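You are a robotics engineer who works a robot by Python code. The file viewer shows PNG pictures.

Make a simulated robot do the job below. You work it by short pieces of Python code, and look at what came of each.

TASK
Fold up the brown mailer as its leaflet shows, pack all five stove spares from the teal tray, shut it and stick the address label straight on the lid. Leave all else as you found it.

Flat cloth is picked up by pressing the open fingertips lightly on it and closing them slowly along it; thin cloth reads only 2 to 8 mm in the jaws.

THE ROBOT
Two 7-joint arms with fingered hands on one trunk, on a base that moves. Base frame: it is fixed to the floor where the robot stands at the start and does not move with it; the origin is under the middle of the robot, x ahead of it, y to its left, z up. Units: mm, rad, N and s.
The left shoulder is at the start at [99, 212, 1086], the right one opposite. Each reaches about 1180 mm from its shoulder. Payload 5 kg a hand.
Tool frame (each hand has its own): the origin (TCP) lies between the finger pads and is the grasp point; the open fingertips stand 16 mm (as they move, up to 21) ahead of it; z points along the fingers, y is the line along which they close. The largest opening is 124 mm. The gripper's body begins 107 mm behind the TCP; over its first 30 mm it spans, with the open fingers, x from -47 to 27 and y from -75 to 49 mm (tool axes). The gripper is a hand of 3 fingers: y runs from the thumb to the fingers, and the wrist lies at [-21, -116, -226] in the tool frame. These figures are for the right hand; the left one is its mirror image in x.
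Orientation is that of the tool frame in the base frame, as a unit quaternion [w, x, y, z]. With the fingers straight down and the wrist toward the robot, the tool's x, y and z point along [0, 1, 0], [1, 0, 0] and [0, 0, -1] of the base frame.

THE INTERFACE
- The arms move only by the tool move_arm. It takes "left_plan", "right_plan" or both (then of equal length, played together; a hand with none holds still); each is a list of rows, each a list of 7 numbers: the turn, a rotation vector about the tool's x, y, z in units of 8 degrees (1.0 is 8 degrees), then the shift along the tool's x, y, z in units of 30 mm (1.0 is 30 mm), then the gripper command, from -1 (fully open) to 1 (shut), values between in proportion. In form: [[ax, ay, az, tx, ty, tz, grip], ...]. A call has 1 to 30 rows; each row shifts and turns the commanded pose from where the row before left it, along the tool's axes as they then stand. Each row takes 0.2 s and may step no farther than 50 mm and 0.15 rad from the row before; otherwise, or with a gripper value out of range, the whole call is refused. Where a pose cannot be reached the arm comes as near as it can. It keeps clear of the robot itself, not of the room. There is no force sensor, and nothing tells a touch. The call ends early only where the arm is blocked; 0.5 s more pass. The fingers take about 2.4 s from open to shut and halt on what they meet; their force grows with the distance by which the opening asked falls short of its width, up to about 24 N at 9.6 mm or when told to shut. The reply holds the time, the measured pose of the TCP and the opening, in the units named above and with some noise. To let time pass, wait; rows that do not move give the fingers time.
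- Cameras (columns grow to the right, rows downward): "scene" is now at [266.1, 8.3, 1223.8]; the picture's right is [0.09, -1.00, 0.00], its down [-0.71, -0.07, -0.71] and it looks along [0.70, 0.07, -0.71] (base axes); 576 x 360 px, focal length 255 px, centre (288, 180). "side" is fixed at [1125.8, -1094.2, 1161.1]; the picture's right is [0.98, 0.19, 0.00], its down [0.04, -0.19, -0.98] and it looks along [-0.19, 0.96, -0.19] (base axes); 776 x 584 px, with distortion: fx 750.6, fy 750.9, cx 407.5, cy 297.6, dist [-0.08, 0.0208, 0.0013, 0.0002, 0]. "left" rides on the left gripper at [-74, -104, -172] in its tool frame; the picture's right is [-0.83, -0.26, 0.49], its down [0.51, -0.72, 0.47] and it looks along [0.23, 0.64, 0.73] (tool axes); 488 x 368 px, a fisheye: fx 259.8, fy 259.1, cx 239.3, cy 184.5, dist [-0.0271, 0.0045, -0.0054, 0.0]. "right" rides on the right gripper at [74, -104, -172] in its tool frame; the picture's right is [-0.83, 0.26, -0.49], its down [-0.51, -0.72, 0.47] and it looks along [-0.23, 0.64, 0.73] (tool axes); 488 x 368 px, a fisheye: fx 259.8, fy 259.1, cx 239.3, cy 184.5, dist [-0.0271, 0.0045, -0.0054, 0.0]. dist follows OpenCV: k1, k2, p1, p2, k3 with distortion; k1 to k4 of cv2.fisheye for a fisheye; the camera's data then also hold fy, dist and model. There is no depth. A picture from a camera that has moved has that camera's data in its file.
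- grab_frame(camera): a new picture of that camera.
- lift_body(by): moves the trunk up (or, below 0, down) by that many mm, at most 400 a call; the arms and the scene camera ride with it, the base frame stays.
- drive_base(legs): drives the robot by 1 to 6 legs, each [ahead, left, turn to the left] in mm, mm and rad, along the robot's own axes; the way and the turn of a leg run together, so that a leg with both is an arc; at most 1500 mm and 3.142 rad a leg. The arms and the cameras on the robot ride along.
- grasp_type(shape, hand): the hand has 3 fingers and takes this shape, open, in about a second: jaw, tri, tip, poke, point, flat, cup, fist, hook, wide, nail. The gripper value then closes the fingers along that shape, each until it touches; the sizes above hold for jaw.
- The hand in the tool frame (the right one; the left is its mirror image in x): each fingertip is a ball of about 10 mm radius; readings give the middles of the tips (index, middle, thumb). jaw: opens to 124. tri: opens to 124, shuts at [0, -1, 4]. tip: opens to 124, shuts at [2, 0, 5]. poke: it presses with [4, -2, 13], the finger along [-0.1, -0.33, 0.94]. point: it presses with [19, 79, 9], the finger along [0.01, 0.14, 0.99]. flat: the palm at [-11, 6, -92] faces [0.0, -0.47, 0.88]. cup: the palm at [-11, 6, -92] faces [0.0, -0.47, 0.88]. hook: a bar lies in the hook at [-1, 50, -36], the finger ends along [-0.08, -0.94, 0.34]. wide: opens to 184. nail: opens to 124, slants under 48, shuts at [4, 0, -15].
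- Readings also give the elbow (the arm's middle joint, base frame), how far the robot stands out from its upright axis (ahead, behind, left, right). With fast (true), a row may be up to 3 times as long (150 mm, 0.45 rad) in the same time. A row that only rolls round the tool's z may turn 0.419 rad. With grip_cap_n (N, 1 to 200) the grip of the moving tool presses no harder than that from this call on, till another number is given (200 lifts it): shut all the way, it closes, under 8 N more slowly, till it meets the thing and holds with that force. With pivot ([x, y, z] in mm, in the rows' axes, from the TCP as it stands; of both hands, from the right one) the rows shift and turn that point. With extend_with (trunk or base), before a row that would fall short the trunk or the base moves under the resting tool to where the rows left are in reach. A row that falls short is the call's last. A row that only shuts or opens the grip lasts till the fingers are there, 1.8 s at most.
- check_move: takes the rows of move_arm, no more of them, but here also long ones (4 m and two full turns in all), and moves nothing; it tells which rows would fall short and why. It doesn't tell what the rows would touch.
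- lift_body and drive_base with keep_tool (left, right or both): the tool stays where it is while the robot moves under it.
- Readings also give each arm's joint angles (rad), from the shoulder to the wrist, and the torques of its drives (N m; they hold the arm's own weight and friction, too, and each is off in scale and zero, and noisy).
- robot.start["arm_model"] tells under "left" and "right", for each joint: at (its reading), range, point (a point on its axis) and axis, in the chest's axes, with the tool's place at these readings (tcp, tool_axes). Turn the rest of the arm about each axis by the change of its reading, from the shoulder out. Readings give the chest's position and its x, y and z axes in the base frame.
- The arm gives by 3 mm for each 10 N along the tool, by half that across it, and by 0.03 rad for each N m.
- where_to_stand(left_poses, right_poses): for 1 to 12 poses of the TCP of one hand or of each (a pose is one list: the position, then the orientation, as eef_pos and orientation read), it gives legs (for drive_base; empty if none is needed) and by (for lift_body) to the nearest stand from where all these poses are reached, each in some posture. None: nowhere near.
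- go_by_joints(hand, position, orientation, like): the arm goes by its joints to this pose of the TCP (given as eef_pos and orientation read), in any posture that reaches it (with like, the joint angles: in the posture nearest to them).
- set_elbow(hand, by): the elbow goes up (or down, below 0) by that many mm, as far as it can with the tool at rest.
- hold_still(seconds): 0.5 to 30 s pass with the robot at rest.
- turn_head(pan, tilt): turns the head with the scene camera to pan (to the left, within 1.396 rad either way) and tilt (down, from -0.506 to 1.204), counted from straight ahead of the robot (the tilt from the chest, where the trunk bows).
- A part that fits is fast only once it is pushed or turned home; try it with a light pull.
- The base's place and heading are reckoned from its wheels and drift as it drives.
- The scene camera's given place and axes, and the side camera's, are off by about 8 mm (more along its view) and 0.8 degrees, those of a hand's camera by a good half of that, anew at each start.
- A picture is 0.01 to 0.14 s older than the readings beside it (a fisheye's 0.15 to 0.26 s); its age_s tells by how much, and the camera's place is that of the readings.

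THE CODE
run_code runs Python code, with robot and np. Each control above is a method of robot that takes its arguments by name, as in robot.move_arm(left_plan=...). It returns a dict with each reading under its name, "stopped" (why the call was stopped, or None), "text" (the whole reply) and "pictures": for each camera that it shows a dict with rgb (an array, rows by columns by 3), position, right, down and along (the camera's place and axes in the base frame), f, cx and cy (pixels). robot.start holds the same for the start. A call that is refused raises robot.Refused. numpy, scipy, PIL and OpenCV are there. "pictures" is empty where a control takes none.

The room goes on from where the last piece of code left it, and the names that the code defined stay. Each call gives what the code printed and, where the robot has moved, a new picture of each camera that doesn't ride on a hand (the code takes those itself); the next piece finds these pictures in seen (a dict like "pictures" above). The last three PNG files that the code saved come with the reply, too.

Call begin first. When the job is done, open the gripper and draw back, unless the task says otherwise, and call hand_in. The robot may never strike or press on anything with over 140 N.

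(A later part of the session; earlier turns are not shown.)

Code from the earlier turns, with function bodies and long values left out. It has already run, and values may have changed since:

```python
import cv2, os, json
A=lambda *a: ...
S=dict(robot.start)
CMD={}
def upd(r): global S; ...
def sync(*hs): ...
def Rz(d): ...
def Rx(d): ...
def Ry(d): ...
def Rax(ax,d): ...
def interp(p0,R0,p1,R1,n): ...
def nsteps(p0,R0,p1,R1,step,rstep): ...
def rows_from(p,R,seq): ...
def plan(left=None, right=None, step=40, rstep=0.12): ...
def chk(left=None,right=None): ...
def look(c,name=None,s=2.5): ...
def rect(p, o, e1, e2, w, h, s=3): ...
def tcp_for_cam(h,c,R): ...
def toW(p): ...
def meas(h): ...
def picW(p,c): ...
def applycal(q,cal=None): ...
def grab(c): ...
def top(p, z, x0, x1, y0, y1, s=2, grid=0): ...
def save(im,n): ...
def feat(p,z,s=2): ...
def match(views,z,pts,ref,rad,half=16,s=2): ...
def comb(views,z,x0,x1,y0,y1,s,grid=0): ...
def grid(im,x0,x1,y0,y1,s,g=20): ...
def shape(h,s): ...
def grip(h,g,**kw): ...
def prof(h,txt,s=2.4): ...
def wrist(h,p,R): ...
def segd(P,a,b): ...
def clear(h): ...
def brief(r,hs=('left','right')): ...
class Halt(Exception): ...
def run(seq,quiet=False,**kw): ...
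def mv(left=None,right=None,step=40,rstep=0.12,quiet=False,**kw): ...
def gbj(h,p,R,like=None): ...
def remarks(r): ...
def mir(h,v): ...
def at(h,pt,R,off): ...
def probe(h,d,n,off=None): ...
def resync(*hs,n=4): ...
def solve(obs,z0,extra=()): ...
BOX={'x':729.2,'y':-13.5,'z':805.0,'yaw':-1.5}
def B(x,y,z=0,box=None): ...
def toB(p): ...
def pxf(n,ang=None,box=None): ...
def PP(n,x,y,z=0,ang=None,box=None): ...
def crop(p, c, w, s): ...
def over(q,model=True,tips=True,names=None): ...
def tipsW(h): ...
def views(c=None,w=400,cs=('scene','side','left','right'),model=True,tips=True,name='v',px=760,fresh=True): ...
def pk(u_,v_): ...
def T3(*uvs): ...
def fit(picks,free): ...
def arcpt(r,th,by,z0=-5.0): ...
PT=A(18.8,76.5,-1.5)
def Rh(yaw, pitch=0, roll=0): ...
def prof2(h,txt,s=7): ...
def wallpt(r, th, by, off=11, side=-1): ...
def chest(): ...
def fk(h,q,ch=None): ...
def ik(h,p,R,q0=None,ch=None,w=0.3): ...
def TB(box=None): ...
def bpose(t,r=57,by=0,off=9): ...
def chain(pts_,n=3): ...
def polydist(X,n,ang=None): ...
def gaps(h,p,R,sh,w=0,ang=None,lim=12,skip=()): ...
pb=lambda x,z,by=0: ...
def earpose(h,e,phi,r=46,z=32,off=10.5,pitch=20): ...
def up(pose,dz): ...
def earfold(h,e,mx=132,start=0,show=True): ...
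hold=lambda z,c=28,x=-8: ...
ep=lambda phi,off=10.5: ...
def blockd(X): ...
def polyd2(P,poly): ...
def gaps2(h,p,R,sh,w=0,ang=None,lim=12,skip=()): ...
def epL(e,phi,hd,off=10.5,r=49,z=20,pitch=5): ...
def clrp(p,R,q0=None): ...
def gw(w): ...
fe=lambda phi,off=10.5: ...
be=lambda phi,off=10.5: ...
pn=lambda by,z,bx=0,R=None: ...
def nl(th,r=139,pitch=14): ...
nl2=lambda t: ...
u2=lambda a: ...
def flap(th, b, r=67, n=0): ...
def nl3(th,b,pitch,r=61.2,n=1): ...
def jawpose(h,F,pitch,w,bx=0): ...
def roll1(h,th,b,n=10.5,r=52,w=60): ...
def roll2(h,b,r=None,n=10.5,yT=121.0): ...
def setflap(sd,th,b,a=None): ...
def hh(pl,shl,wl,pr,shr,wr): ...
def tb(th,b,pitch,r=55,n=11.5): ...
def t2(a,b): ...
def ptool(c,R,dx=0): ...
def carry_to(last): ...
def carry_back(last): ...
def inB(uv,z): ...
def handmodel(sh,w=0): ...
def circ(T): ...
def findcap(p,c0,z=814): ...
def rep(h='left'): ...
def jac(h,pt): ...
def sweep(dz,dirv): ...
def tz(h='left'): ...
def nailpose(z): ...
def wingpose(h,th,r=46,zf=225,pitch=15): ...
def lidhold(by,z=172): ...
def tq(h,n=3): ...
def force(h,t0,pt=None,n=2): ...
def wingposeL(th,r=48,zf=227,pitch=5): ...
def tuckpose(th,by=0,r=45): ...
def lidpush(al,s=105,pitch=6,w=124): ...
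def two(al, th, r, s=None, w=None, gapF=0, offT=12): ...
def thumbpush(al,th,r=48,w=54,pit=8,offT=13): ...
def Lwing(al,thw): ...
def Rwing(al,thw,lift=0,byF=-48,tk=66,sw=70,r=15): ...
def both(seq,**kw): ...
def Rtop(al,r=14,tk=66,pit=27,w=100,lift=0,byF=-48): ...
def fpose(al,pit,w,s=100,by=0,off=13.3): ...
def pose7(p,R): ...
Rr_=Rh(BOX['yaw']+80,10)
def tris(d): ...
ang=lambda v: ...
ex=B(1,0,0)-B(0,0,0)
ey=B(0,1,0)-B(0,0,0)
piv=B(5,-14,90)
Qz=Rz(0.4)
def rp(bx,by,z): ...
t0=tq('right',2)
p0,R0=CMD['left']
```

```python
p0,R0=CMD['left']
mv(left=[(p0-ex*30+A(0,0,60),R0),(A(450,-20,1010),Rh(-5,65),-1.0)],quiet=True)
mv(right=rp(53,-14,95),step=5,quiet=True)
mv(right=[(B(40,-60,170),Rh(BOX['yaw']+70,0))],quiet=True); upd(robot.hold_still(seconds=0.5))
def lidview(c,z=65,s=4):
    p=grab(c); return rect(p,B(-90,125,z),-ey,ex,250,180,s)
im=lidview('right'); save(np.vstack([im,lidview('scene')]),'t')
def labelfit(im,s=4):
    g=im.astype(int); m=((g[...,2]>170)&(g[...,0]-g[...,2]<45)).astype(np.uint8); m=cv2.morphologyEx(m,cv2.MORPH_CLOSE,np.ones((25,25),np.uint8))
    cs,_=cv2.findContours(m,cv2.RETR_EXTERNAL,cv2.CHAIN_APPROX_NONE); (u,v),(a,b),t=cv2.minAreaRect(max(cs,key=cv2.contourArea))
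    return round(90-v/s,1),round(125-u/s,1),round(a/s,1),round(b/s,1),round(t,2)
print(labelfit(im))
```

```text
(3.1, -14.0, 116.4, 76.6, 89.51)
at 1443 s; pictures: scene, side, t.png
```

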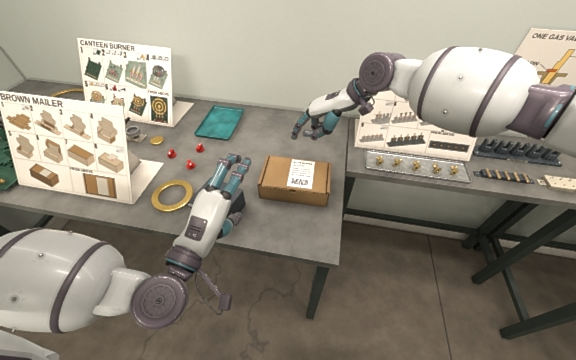

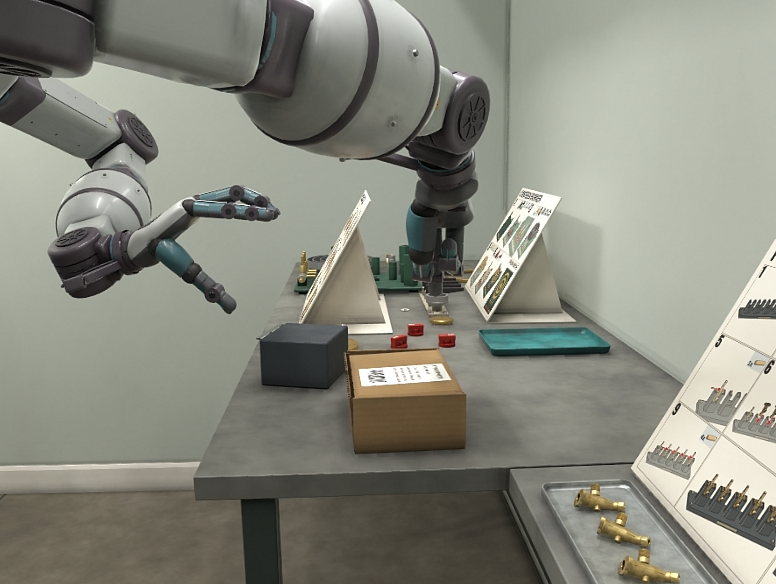

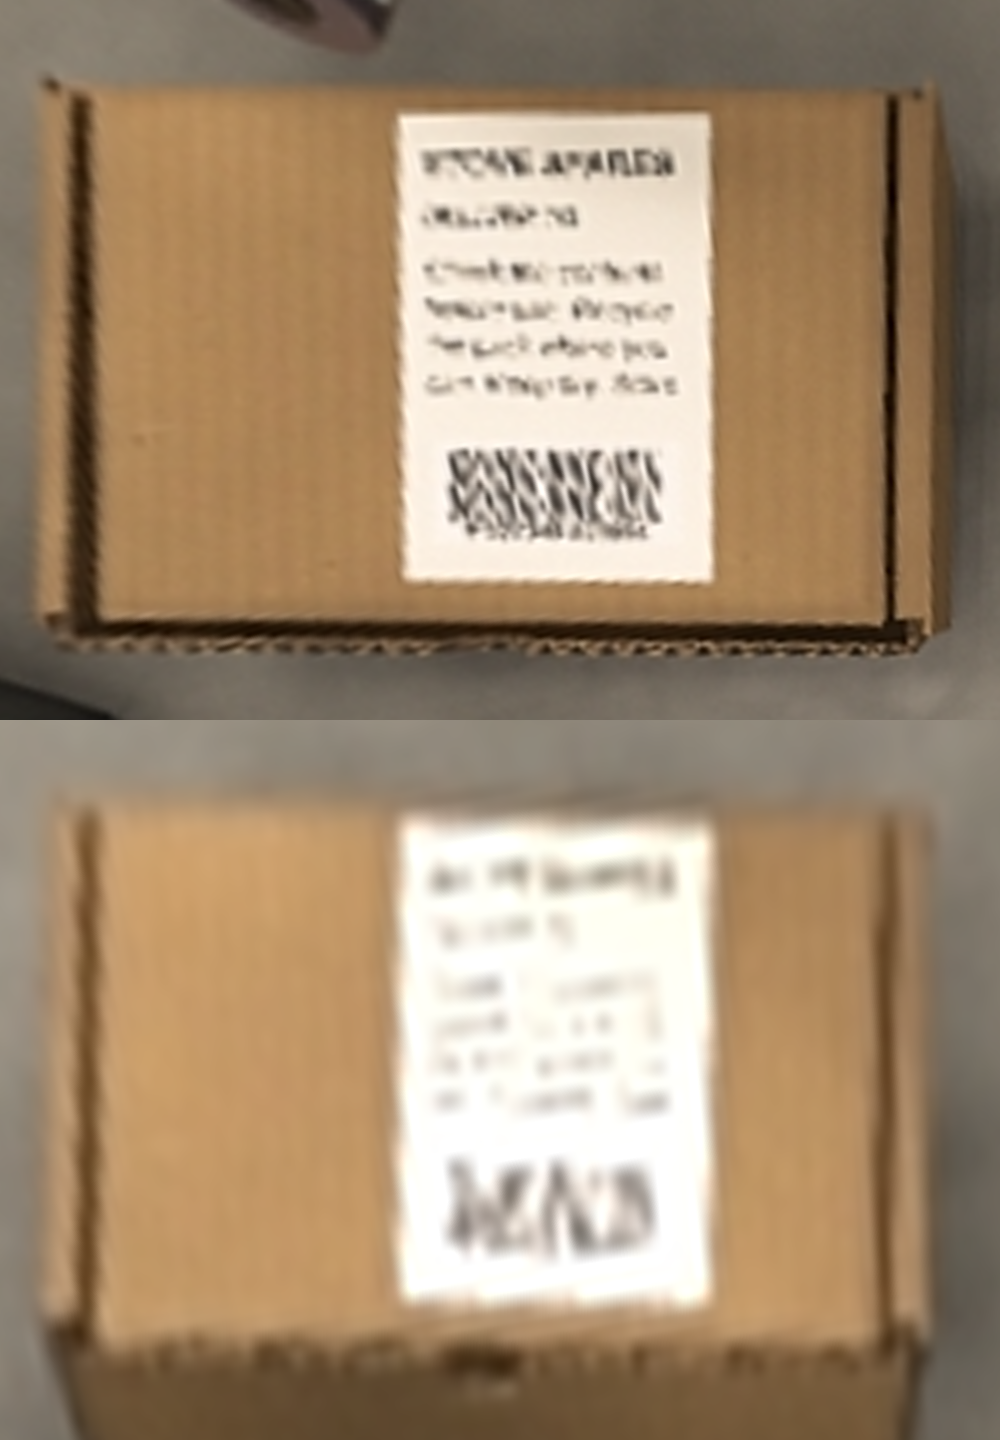

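```python
def press(bx,by,F=9.5):
    z0=75.5+(bx-53)*0.043
    mv(right=rp(bx,by,z0+14),quiet=True); mv(right=rp(bx,by,z0+3),step=6,quiet=True); t=tq('right',1)
    z=z0-1
    for i in range(7):
        mv(right=rp(bx,by,z),step=2,quiet=True); f=force('right',t,tipsW('right')[0],n=1)
        if f[2]<-F: break
        z-=1.5
    upd(robot.hold_still(seconds=1.0))
    print(bx,by,'cmd z',round(z,1),f,toB(tipsW('right')[0]).round(1))
    mv(right=rp(bx,by,z0+14),step=6,quiet=True)
mv(right=rp(3,-13,105),quiet=True); resync('right',n=2)
press(3,-13)
views(B(5,-14,70),240,name='v',model=False,tips=False,cs=('side','right'))
```

```text
resync right [ 1.3 -2.9  1.7]
3 -13 cmd z 64.8 [ -0.5   0.8 -10.8] [  2.5 -11.7  72.2]
at 1460 s; pictures: scene, side, v.png
```

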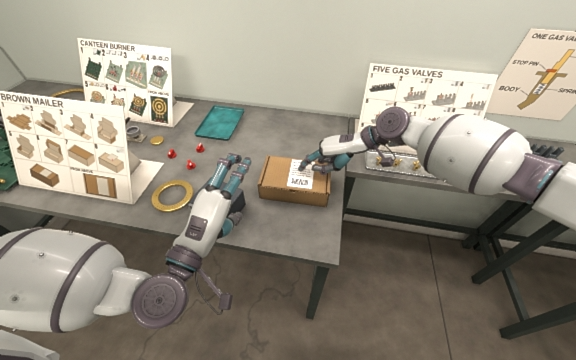

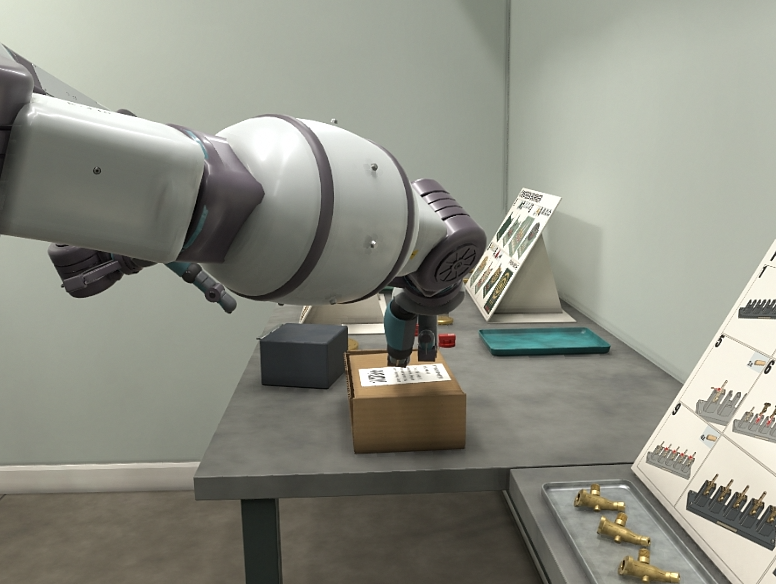

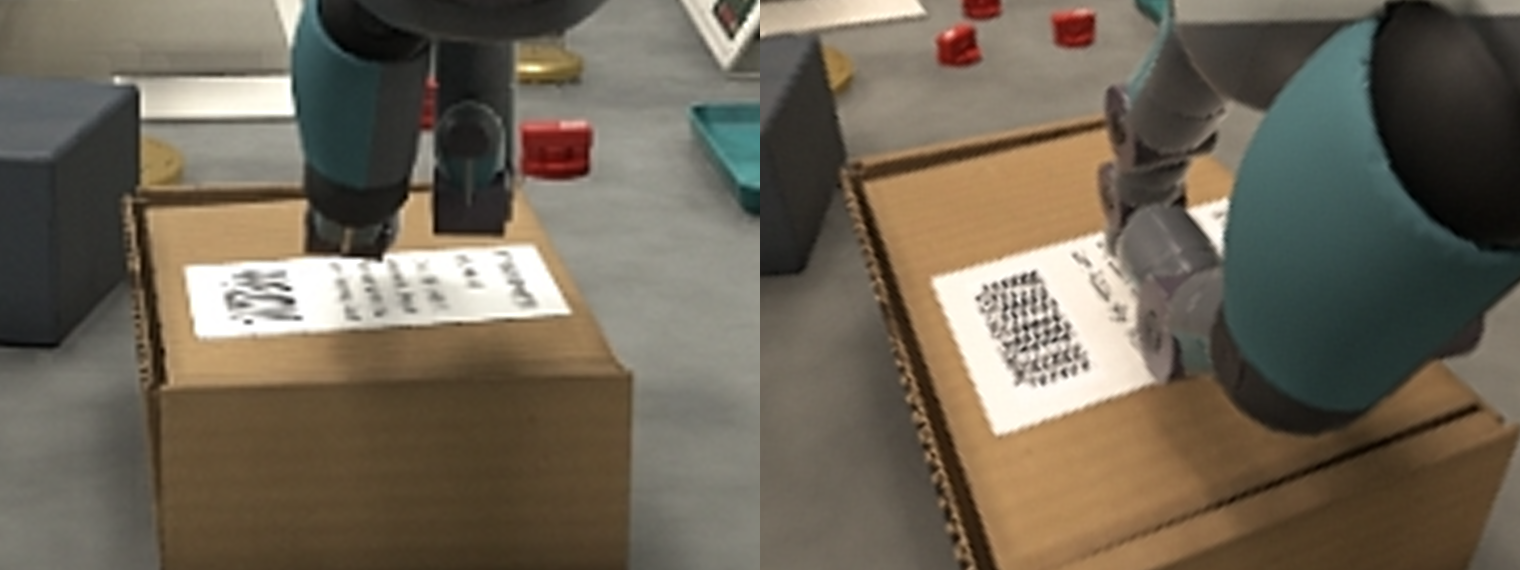

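```python
for bx,by in ((45,10),(45,-14),(45,-38),(3,-38),(-40,-38),(-40,-14),(-40,10),(3,10)):
    press(bx,by,8.5)
mv(right=[(B(40,-60,170),Rh(BOX['yaw']+70,0))],quiet=True); upd(robot.hold_still(seconds=0.5))
im=lidview('right'); save(im,'t'); print(labelfit(im))
```

```text
45 10 cmd z 66.7 [  0.5   2.9 -11.6] [45.2 13.2 73.3]
45 -14 cmd z 66.7 [-1.2  1.5 -9.2] [ 43.3 -11.1  72.2]
45 -38 cmd z 68.2 [-1.1  1.  -9.4] [ 43.7 -35.3  73.1]
3 -38 cmd z 66.3 [-0.1  1.8 -9.9] [  2.6 -36.3  73. ]
-40 -38 cmd z 66.0 [-0.9 -0.8 -8.8] [-41.4 -36.4  70.9]
-40 -14 cmd z 66.0 [ -0.4   1.2 -10.6] [-42.5 -13.   70.9]
-40 10 cmd z 64.5 [ 0.3  0.9 -9.9] [-40.2  12.1  69.9]
3 10 cmd z 67.8 [ 0.7  1.1 -9.1] [ 2.5 13.2 71.9]
(2.4, -14.1, 115.2, 76.7, 90.0)
at 1553 s; pictures: scene, side, t.png
```

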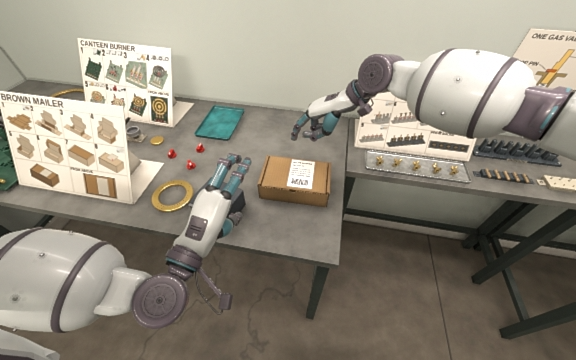

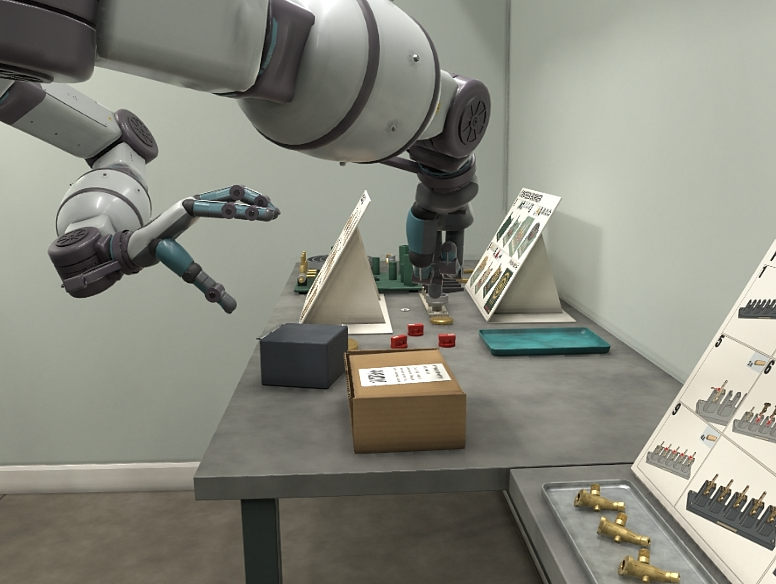

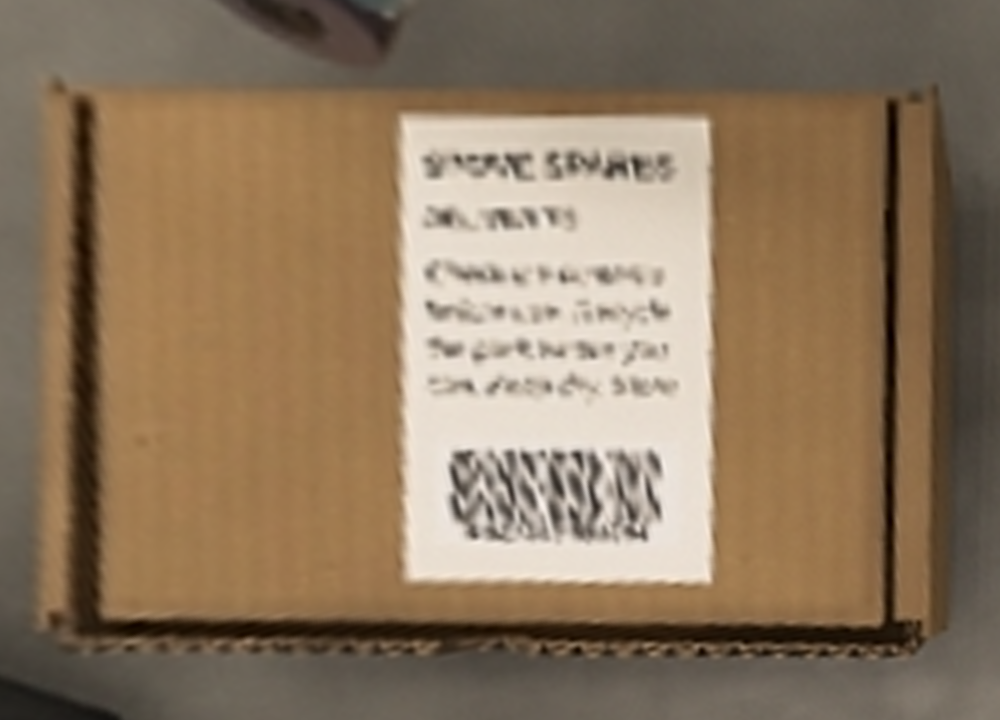

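```python
im0=im.copy()
Rk=Rr_; Rr_=Rh(BOX['yaw']+80,-4)
mv(right=rp(3,-14,95),quiet=True); mv(right=rp(3,-14,78),step=6,quiet=True); t=tq('right',2)
z=73
for i in range(5):
    mv(right=rp(3,-14,z),step=2,quiet=True); f=force('right',t,tipsW('right')[0],n=1)
    if f[2]<-3.2: break
    z-=1.2
print(z,f,toB(tipsW('right')[0]).round(1))
mv(right=rp(3,-6,z),step=1.5,quiet=True); print(force('right',t,tipsW('right')[0],n=1),toB(tipsW('right')[0]).round(1))
mv(right=rp(3,-6,95),step=6,quiet=True); Rr_=Rk
mv(right=[(B(40,-60,170),Rh(BOX['yaw']+70,0))],quiet=True); upd(robot.hold_still(seconds=0.5))
im=lidview('right'); print(labelfit(im)); save(np.vstack([im0,im]),'t')
def edges(im):
    g=im[300:420].astype(float).mean(0); b=g[:,2]; r=g[:,0]
    l=np.argmax(np.diff(b[380:430]))+380; rr=np.argmin(np.diff(b[690:740]))+690; gap=np.argmin(r[860:920])+860; gl=np.argmin(r[50:120])+50
    return (l-gl)/4,(gap-rr)/4
print(edges(im0),edges(im))
```

```text
73 [-1.   1.1 -4.8] [  2.  -14.7  73.5]
[-1.   1.8 -5.3] [ 1.6 -5.9 73.2]
(4.5, -14.7, 116.5, 77.2, 89.64)
(np.float64(79.5), np.float64(45.0)) (np.float64(80.0), np.float64(45.0))
at 1565 s; pictures: scene, side, t.png
```

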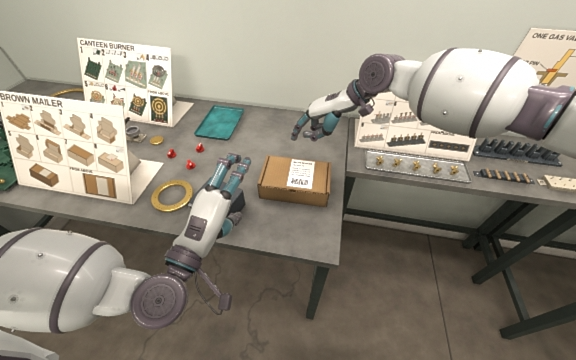

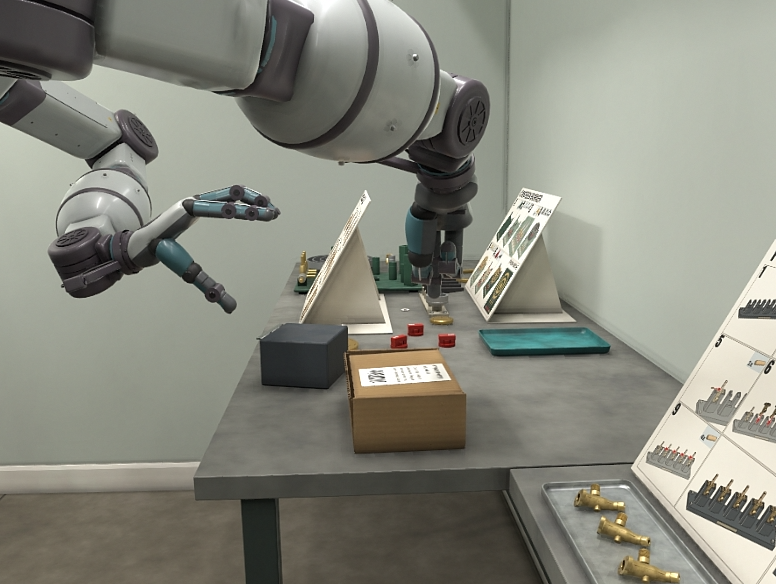

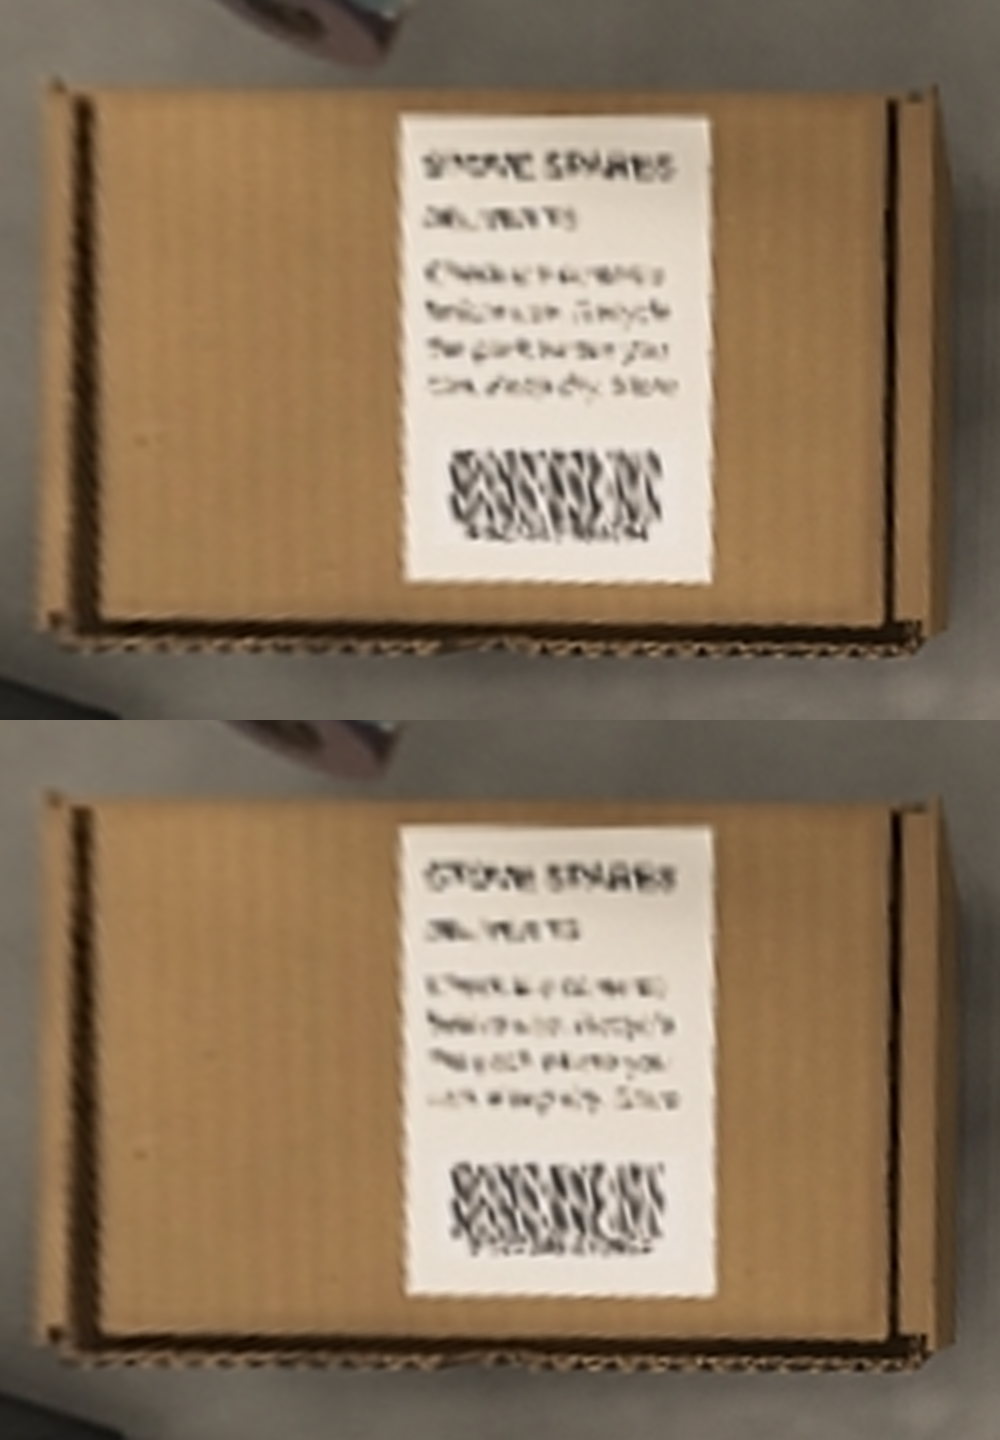

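```python
r=mv(right=[(A(600,-380,1040),Rh(70,15))])
print(r if not isinstance(r,dict) else r.get('text'))
r=shape('right','jaw')
r=robot.hold_still(seconds=5)
print(r['text'])
```

```text
right [ 600.5 -382.6 1041.1] err [ 0.5 -2.6  1.1] [-0.2 -0.1  0.3] w 0.0 elb [ 240. -850. 1268.] clr 416 q [ 1.7   1.1  -1.51  1.92  1.94 -0.69 -0.65]
time: 1569.5
left_eef_pos: [703.8, -118.0, 1010.3]
left_orientation: [0.353, 0.559, 0.633, 0.404]
left_gripper_width: 117.8
left_shape: jaw
left_fingertips: [[-8.9, 70.7, 3.9], [15.9, 72.4, 5.0], [-0.6, -71.3, 1.8]]
left_joint angles: [1.087, 1.234, -1.765, 2.456, 1.902, 1.422, -1.201]
left_joint torques: [13.82, 15.63, 9.05, 10.79, -1.5, 0.71, 0.21]
left_elbow: [285.3, 244.2, 1173.9]
right_eef_pos: [928.4, -439.0, 1041.1]
right_orientation: [0.01, 0.065, 0.989, 0.129]
right_gripper_width: 0.0
right_shape: point
right_fingertips: [[19.1, 77.3, -0.1], [-13.4, -8.3, -69.3], [23.2, 37.2, -32.2]]
right_joint angles: [1.698, 1.098, -1.51, 1.925, 1.941, -0.686, -0.653]
right_joint torques: [31.96, 3.83, 19.87, 0.61, 0.74, 1.67, 0.6]
right_elbow: [674.5, -972.4, 1268.2]
right joints allow a turn about the tool's z of: [2.967, -2.793]
trunk travel left (down, up): [-503.0, 61.0]
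robot x, y, heading: [257.1, -426.0, 0.214]
stands out: [691.0, 260.0, 728.0, 704.0]
chest position: [283.1, -422.2, 1322.8]
chest axes: [[0.9239, 0.2016, -0.3252], [-0.2131, 0.977, 0.0003], [0.3178, 0.069, 0.9456]]
head pan, tilt: [0.251, 0.848]
time: 1575.6
left_eef_pos: [704.1, -117.5, 1010.0]
left_orientation: [0.353, 0.558, 0.633, 0.404]
left_gripper_width: 117.8
left_shape: jaw
left_fingertips: [[-8.9, 70.7, 3.9], [15.9, 72.4, 5.0], [-0.6, -71.3, 1.8]]
left_joint angles: [1.087, 1.234, -1.765, 2.456, 1.902, 1.422, -1.201]
left_joint torques: [14.05, 15.84, 9.19, 11.57, -1.57, 0.64, 0.26]
left_elbow: [285.3, 244.2, 1173.9]
right_eef_pos: [927.1, -438.7, 1039.7]
right_orientation: [0.009, 0.065, 0.989, 0.129]
right_gripper_width: 116.2
right_shape: jaw
right_fingertips: [[8.3, 69.4, 4.3], [-16.7, 71.0, 5.2], [0.1, -71.6, 1.9]]
right_joint angles: [1.698, 1.098, -1.51, 1.925, 1.941, -0.686, -0.653]
right_joint torques: [32.69, 4.16, 19.63, 0.47, 0.62, 1.6, 0.64]
right_elbow: [674.5, -972.4, 1268.2]
trunk travel left (down, up): [-503.0, 61.0]
robot x, y, heading: [257.2, -425.9, 0.214]
stands out: [709.0, 260.0, 729.0, 704.0]
chest position: [283.0, -422.1, 1324.0]
chest axes: [[0.9238, 0.2016, -0.3256], [-0.2132, 0.977, 0.0], [0.3181, 0.0694, 0.9455]]
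head pan, tilt: [0.251, 0.848]
at 1576 s; pictures: scene, side
```

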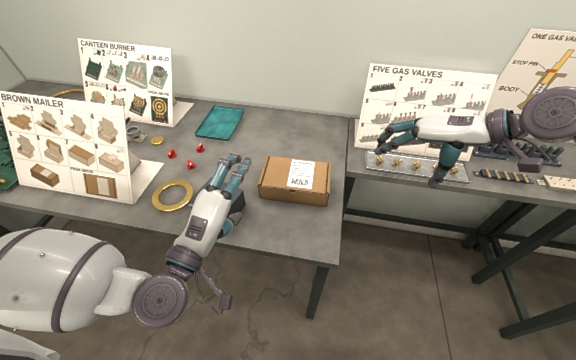

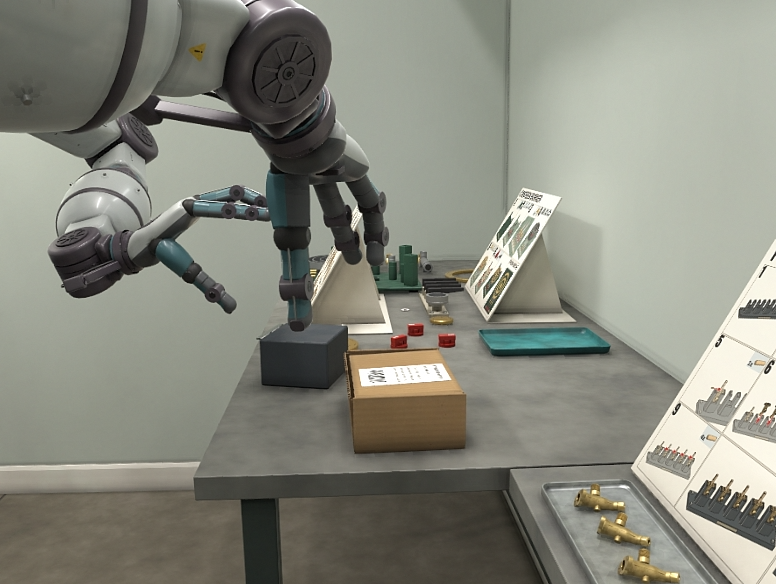

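```python
try:
    views(B(0,0,60),300,model=False)
except Exception as e:
    print('err',e)
```

```text
at 1579 s; pictures: v.png
```

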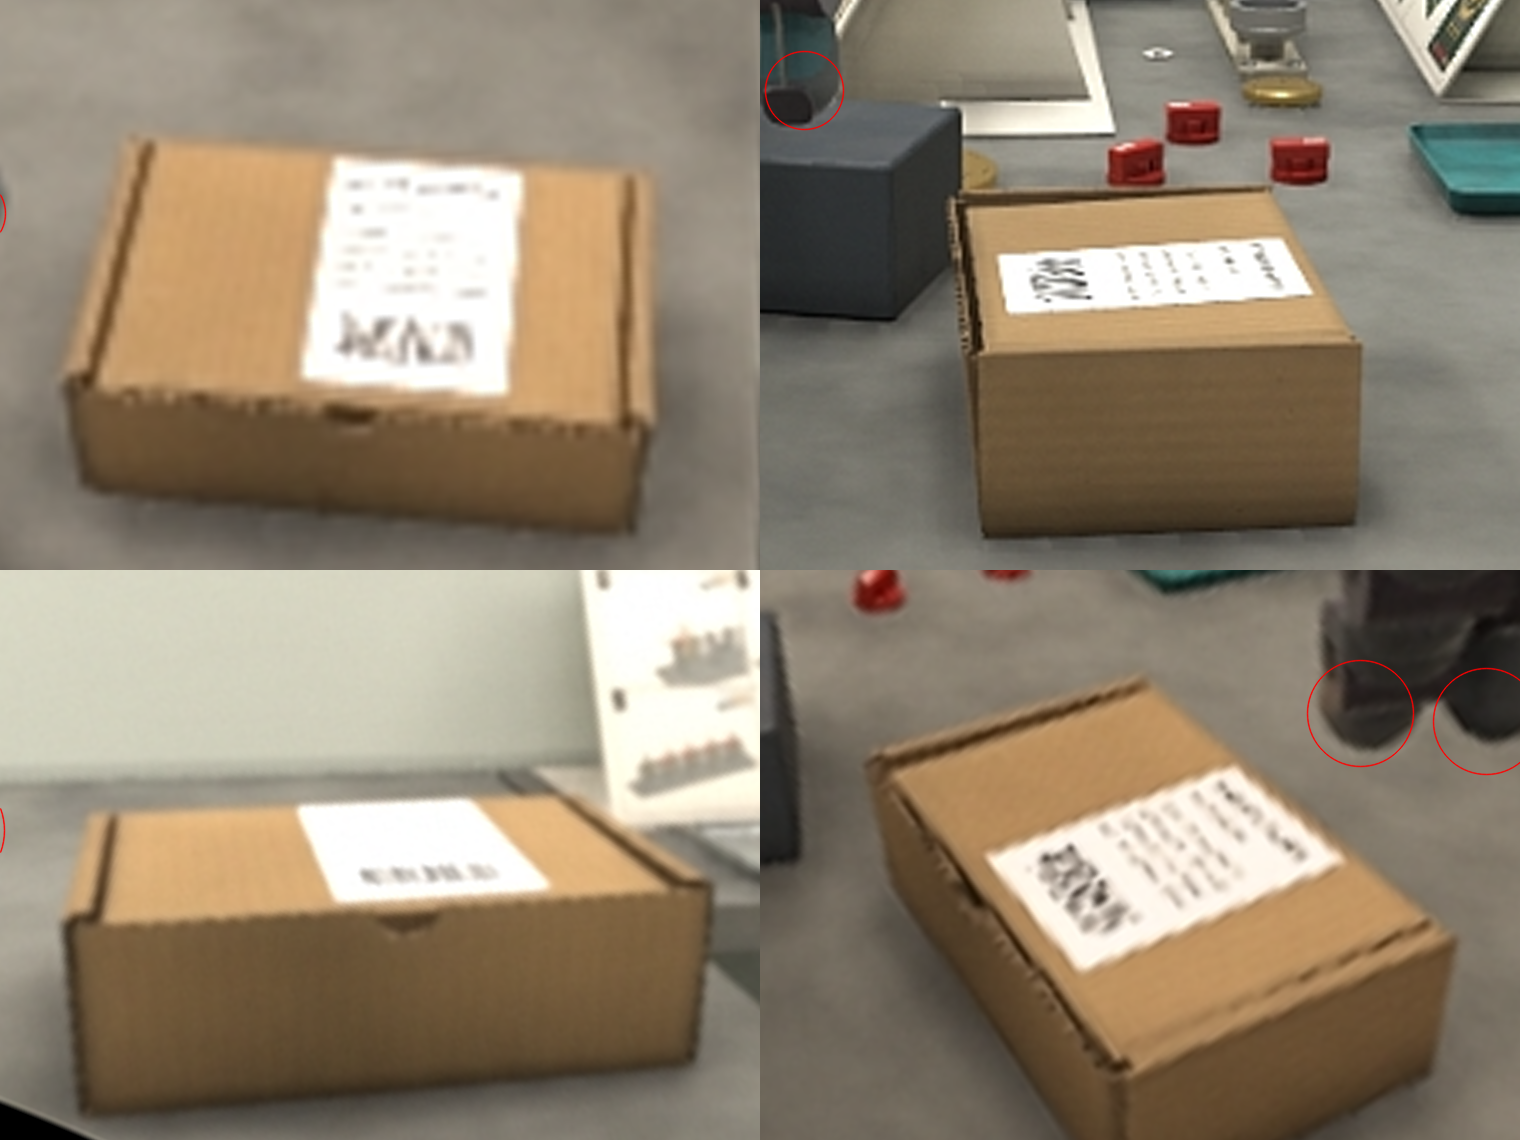

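Request:
hand_in()

```text
Handed in.
```

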